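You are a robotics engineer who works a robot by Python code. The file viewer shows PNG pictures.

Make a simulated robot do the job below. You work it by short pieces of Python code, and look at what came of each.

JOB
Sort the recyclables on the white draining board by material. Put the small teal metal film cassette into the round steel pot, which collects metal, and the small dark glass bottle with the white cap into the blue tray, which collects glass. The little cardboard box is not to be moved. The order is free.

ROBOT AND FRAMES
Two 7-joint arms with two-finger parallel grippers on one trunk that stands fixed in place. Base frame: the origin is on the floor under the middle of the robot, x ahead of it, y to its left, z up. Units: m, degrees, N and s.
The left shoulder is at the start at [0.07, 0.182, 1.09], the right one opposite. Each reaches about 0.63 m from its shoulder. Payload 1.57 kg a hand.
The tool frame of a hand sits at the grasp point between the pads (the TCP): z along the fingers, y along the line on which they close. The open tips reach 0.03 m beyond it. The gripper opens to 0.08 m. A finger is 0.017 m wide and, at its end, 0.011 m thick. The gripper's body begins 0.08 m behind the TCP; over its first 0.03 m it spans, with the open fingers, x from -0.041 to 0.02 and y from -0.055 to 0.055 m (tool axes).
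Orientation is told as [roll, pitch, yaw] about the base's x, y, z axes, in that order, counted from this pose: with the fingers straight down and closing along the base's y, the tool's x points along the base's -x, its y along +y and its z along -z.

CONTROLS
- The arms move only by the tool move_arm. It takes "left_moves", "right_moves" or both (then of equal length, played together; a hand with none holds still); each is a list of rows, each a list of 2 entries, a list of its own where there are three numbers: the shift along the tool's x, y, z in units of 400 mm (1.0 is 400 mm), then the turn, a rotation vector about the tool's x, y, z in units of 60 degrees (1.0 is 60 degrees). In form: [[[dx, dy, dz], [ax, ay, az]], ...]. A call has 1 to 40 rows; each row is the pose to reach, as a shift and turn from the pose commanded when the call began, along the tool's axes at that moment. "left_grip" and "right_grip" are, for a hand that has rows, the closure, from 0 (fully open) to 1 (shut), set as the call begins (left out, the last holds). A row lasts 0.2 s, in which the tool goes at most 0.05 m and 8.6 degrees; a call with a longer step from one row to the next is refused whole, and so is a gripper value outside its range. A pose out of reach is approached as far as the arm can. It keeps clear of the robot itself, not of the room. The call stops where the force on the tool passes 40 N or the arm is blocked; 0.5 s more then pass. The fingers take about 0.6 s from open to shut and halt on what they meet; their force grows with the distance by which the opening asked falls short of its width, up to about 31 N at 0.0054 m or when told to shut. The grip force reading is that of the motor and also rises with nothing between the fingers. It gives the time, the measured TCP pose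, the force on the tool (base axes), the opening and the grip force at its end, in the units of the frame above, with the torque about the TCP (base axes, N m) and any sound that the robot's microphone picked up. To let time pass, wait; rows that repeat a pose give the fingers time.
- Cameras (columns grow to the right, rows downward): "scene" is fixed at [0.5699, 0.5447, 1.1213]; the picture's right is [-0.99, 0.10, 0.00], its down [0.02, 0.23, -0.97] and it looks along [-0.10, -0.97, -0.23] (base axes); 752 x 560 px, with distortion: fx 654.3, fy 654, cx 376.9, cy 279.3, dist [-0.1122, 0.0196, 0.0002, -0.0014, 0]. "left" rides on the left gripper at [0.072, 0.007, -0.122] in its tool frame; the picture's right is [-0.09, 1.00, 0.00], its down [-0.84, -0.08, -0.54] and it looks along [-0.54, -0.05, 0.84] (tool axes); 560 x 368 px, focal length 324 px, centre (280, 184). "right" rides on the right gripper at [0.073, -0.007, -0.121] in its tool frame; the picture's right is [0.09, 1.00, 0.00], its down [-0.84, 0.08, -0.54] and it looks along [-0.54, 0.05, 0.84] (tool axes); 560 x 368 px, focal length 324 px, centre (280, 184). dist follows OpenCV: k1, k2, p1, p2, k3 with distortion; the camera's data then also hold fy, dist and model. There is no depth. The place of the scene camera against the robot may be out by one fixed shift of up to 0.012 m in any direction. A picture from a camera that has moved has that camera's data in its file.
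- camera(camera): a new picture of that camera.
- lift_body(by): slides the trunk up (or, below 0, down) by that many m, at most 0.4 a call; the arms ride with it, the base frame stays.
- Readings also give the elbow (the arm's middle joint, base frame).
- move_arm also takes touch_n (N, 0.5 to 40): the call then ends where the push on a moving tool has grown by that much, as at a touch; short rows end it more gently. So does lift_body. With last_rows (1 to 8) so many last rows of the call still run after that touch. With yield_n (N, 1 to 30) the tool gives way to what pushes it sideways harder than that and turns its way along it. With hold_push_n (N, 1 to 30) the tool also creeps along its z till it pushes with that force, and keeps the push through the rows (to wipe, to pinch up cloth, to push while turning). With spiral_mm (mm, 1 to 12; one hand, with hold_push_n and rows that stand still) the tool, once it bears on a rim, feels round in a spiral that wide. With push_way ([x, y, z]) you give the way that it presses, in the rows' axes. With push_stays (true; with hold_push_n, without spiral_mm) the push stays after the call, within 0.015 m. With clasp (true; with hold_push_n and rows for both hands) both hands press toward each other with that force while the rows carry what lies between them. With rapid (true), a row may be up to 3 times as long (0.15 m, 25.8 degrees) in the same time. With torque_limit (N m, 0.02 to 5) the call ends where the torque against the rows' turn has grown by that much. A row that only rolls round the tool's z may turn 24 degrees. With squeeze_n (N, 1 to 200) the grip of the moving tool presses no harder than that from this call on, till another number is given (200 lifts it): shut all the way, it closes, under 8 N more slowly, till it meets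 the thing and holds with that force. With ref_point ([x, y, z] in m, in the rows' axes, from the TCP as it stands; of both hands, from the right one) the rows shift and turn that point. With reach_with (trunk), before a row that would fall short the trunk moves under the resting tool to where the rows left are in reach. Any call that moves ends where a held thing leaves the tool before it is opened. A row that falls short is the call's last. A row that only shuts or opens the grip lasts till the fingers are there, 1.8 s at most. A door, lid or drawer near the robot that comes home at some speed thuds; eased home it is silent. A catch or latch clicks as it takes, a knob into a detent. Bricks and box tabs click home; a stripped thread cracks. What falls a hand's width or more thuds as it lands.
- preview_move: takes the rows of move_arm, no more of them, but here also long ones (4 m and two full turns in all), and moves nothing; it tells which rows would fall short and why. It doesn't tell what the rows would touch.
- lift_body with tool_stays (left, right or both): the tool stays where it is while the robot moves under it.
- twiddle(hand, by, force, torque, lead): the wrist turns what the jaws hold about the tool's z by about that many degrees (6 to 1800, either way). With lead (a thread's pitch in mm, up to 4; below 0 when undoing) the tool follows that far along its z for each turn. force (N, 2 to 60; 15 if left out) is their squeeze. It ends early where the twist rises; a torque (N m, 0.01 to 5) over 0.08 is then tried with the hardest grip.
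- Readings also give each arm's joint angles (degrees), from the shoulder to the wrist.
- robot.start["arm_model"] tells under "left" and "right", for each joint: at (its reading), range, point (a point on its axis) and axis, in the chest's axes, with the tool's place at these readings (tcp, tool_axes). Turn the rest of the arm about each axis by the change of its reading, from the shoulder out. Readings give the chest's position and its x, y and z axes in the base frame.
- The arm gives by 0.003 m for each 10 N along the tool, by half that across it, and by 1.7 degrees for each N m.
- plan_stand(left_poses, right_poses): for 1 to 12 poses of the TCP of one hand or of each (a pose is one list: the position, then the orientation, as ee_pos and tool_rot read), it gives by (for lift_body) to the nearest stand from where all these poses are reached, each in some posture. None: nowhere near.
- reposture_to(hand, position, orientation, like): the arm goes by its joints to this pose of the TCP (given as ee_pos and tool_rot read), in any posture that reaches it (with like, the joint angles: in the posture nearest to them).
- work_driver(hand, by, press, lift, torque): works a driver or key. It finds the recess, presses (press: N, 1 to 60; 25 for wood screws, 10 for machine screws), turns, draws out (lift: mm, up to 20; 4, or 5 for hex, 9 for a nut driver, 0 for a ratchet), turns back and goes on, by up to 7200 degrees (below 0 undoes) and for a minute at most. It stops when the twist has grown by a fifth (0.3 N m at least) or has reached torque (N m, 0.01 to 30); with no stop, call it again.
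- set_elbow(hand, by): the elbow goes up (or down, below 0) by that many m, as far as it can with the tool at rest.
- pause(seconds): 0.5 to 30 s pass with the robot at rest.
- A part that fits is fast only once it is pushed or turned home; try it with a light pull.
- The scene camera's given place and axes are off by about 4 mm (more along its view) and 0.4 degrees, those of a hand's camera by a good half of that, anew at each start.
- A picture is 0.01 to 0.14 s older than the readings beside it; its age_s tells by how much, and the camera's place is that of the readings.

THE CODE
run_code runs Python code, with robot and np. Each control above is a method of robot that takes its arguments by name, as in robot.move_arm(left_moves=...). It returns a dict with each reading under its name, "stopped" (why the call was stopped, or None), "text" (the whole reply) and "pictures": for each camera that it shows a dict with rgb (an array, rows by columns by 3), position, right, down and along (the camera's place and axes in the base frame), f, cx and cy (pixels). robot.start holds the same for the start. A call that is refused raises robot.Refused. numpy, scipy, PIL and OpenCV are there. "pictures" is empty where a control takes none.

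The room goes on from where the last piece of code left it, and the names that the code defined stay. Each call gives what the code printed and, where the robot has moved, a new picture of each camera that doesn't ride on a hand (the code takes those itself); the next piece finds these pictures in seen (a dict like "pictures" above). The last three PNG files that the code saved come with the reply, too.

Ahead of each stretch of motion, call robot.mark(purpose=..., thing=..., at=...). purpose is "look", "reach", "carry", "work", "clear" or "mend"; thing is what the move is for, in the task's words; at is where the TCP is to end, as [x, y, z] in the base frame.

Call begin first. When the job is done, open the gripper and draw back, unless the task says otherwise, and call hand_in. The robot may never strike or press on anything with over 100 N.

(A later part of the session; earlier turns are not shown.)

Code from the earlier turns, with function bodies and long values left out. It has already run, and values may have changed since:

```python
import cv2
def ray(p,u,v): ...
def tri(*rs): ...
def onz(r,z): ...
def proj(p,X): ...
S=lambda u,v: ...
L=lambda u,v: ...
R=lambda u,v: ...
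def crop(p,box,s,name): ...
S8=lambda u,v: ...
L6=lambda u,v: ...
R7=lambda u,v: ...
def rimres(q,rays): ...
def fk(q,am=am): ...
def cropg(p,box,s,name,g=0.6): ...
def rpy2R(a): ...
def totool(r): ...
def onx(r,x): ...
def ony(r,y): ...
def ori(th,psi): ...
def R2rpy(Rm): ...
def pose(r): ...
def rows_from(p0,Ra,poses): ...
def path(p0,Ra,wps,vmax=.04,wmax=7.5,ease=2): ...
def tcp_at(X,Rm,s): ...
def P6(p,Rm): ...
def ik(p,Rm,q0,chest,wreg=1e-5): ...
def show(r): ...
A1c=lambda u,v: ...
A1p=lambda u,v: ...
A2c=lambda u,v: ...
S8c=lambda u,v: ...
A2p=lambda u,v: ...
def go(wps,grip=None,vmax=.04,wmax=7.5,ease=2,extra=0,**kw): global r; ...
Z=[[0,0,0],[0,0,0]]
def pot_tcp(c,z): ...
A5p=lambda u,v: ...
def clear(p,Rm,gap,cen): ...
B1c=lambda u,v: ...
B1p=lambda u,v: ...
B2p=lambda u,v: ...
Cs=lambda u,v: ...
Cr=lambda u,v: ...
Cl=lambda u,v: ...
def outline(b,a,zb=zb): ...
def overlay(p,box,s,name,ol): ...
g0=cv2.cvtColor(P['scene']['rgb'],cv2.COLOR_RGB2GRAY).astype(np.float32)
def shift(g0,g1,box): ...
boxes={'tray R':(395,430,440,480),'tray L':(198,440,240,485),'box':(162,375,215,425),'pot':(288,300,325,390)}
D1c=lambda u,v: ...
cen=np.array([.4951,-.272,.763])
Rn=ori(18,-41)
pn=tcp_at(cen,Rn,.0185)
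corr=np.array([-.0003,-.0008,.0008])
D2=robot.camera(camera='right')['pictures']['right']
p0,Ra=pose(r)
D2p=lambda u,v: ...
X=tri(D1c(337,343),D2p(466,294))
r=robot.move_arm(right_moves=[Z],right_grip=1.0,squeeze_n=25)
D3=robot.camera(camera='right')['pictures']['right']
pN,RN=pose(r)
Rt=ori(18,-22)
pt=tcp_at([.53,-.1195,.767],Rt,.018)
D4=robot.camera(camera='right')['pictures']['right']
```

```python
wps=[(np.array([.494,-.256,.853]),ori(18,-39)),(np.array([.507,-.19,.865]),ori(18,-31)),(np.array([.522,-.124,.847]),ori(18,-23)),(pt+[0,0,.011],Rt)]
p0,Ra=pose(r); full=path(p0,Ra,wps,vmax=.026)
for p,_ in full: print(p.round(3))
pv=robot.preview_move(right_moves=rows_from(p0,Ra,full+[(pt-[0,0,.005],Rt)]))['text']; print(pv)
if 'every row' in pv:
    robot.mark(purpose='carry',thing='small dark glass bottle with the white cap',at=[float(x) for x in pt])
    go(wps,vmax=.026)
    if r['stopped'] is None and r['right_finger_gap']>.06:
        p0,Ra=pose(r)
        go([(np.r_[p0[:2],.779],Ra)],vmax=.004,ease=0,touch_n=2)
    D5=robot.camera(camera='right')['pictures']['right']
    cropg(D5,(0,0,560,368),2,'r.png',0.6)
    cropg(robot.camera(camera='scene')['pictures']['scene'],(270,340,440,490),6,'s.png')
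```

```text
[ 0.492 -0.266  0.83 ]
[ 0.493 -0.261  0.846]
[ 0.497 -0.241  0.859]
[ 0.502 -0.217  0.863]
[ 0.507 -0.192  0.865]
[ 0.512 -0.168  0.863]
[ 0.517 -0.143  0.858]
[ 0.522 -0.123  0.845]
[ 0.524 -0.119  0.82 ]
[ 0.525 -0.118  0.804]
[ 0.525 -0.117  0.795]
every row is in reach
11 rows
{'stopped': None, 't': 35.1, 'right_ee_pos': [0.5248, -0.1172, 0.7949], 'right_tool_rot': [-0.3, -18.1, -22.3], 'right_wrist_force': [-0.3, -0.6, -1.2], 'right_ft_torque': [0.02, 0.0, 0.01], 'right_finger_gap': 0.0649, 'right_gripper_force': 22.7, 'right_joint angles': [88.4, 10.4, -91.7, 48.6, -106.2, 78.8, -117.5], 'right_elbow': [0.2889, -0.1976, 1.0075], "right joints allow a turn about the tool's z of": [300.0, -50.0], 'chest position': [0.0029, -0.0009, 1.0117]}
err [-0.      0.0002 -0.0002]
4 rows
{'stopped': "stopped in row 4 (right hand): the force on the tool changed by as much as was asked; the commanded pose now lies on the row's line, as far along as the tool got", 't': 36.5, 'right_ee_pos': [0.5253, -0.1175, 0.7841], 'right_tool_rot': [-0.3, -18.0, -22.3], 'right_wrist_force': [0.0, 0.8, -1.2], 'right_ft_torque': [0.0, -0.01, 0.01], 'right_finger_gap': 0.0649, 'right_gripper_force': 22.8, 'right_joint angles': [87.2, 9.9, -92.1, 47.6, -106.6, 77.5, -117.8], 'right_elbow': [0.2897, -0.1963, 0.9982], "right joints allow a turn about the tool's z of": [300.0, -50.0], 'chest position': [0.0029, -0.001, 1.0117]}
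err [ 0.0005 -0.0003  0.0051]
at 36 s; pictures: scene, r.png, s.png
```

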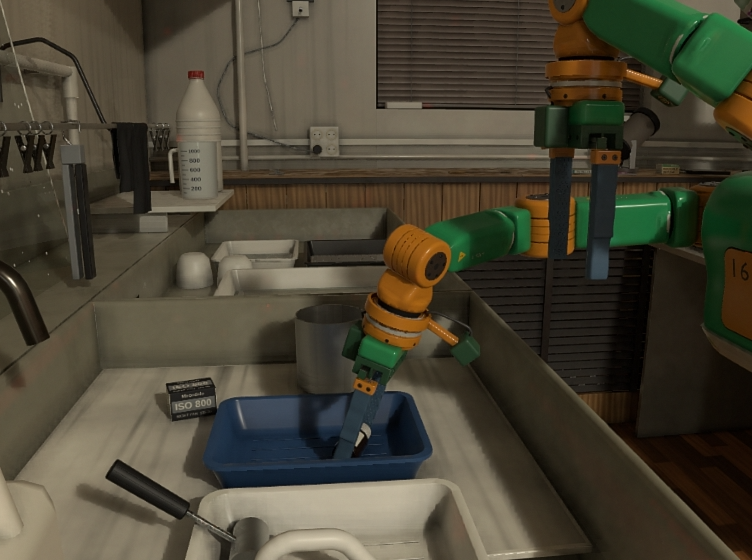

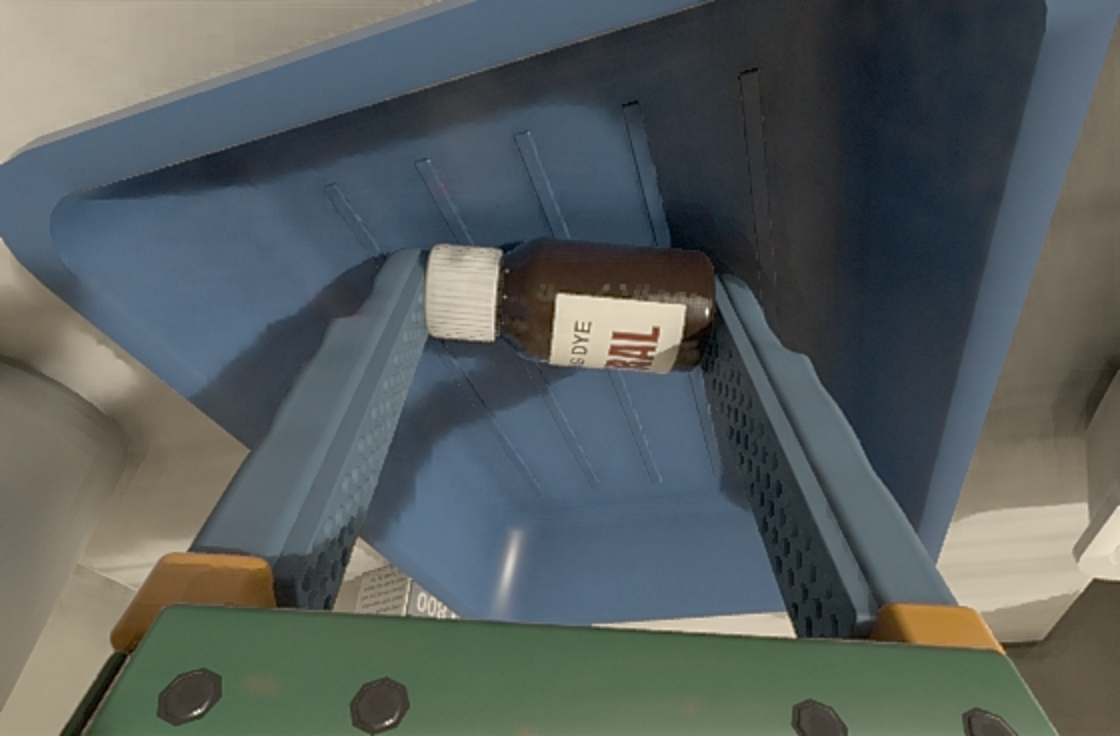

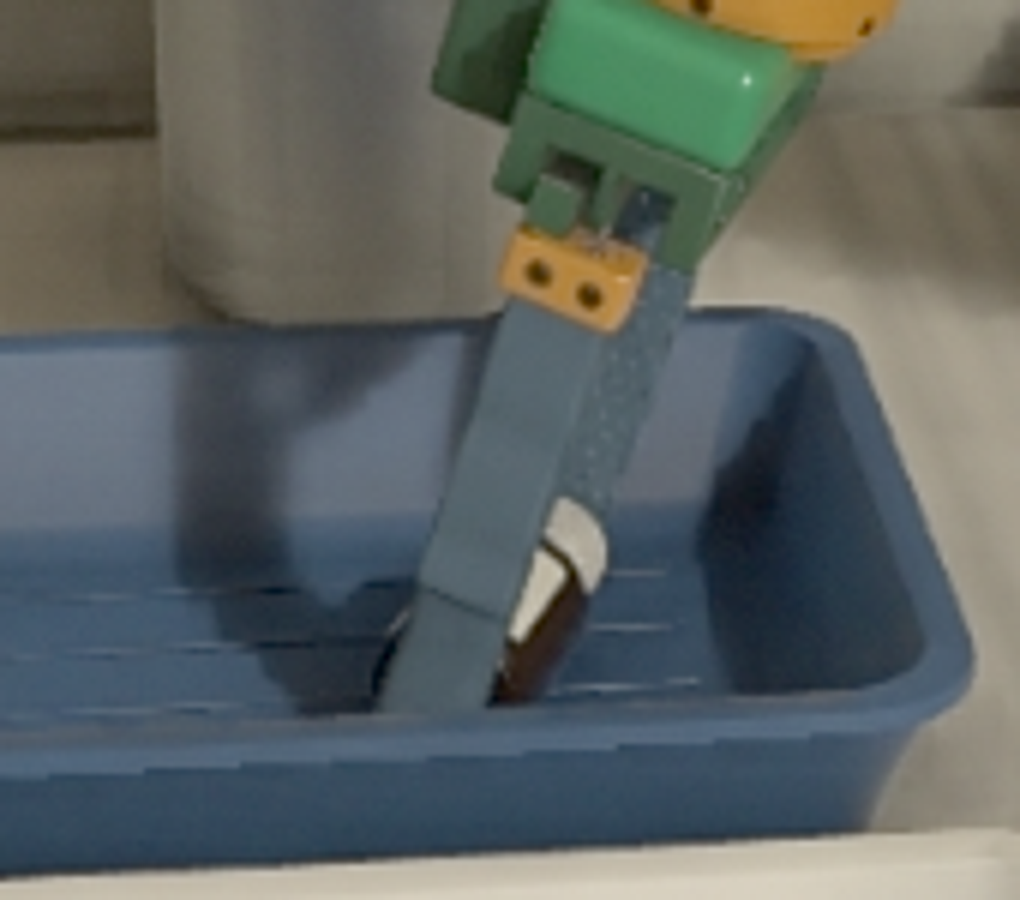

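```python
end=np.array([.487,-.155,.925])
robot.mark(purpose='clear',thing='small dark glass bottle with the white cap',at=[float(x) for x in end])
r=robot.move_arm(right_moves=[Z],right_grip=0.0); show(r)
if r['right_finger_gap']>.075:
    p0,Ra=pose(r)
    go([(p0-Ra[:,2]*.06,Ra),(end,Ra)],vmax=.035)
E1=robot.camera(camera='right')['pictures']['right']
ES=robot.camera(camera='scene')['pictures']['scene']
EL=robot.camera(camera='left')['pictures']['left']
cropg(E1,(0,0,560,368),2,'r.png',0.6); cropg(EL,(0,0,560,368),2,'l.png',0.6)
cropg(ES,(140,270,500,520),4,'s.png',0.7)
g2=cv2.cvtColor(ES['rgb'],cv2.COLOR_RGB2GRAY).astype(np.float32)
for k,bx in boxes.items(): print(k,shift(g0,g2,bx))
```

```text
{'stopped': None, 't': 37.0, 'right_ee_pos': [0.5254, -0.1176, 0.7848], 'right_tool_rot': [-0.3, -18.0, -22.3], 'right_wrist_force': [0.1, -0.1, -0.2], 'right_mean force': [0.19, -0.2, -0.19], 'right_ft_torque': [0.02, -0.02, 0.02], 'right_finger_gap': 0.0798, 'right_gripper_force': 0.0, 'right_joint angles': [87.1, 9.6, -92.1, 46.7, -106.5, 77.4, -118.3], 'right_elbow': [0.2882, -0.1973, 0.9989], "right joints allow a turn about the tool's z of": [300.0, -50.0], 'chest position': [0.0028, -0.0008, 1.0117]}
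7 rows
{'stopped': None, 't': 39.0, 'right_ee_pos': [0.489, -0.158, 0.9239], 'right_tool_rot': [-0.1, -18.1, -22.1], 'right_wrist_force': [0.0, 0.5, 0.2], 'right_ft_torque': [0.01, -0.05, 0.0], 'right_finger_gap': 0.0798, 'right_gripper_force': 0.1, 'right_joint angles': [105.6, 24.0, -85.6, 66.5, -97.8, 97.8, -116.9], 'right_elbow': [0.269, -0.2495, 1.0678], "right joints allow a turn about the tool's z of": [290.0, -50.0], 'chest position': [0.0026, -0.0011, 1.0117]}
err [ 0.002  -0.003  -0.0011]
tray R ((0.0, 0.0), 0.998)
tray L ((0.0, 0.0), 0.996)
box ((0.0, 0.0), 0.999)
pot ((-0.25, -0.5), 0.433)
at 39 s; pictures: scene, r.png, l.png, s.png
```

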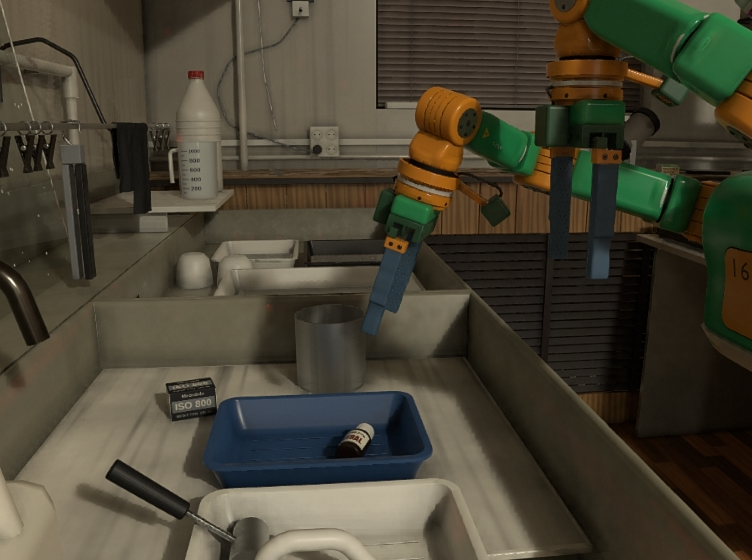

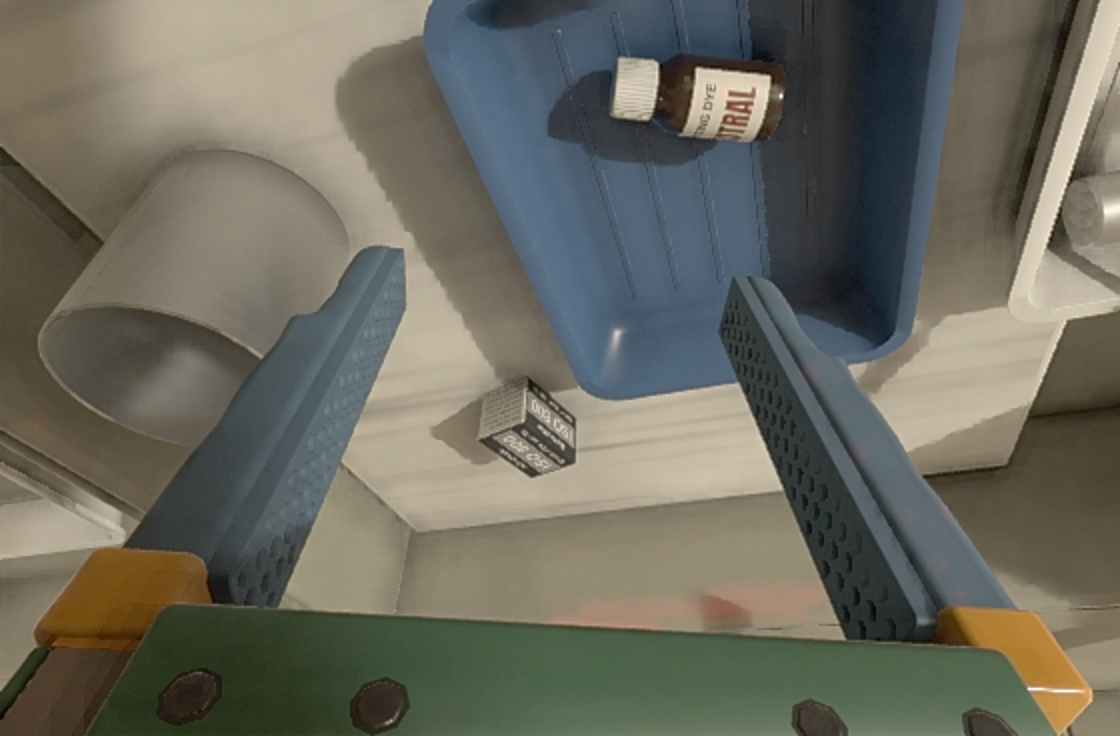

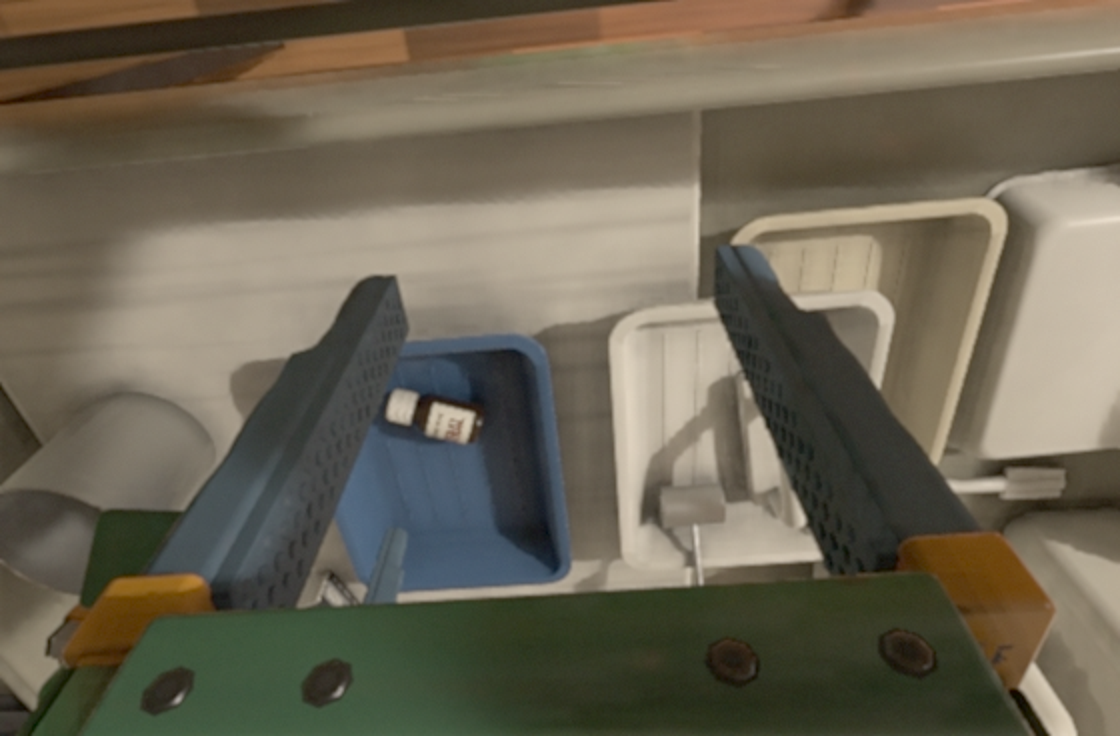

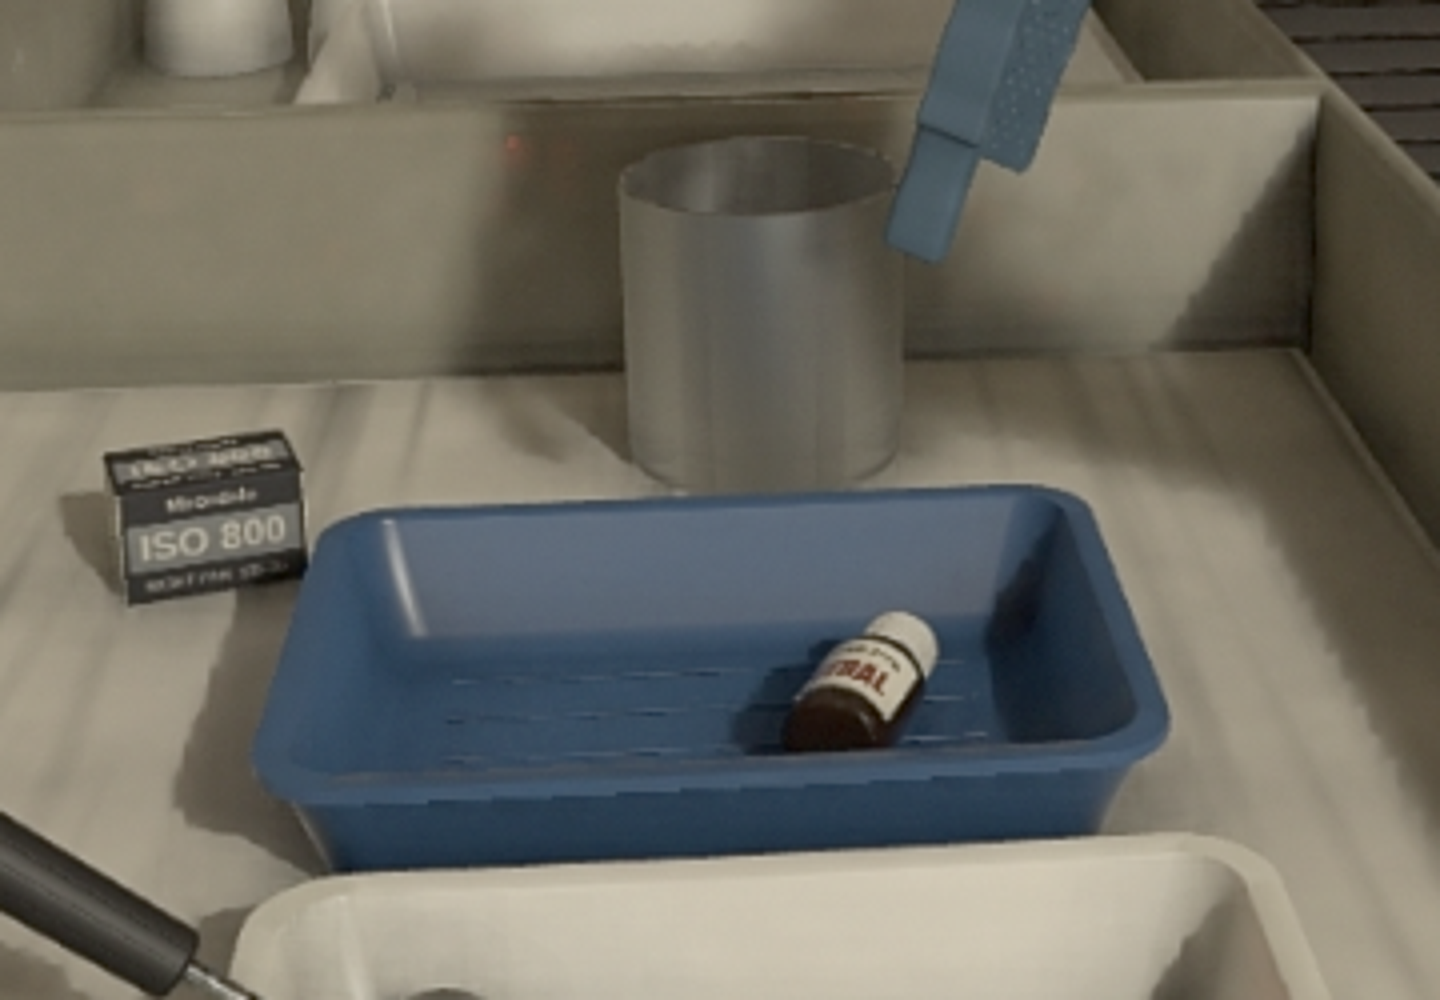

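```python
import time; time.sleep(1.5)
q=robot.camera(camera='right'); E2=q['pictures']['right']; print(q.get('t'))
gg=lambda p:cv2.cvtColor(p['rgb'],cv2.COLOR_RGB2GRAY).astype(np.float32)
print(shift(gg(E1),gg(E2),(303,24,396,74)))
cropg(E2,(200,0,500,210),3,'r.png',0.6)
```

```text
None
((0.0, 0.0), 1.0)
at 39 s; pictures: r.png
```

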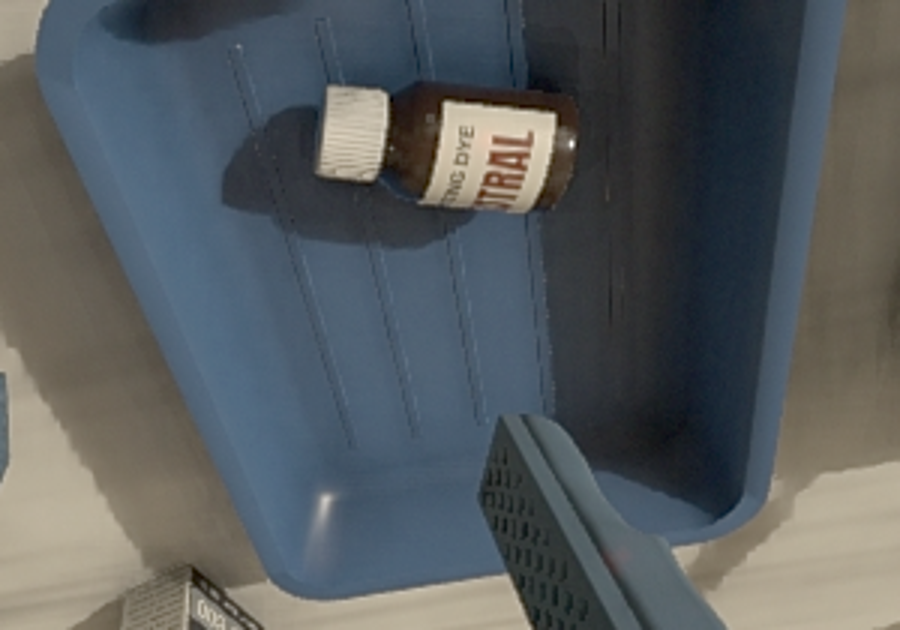

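Request:
hand_in()

```text
Handed in.
```

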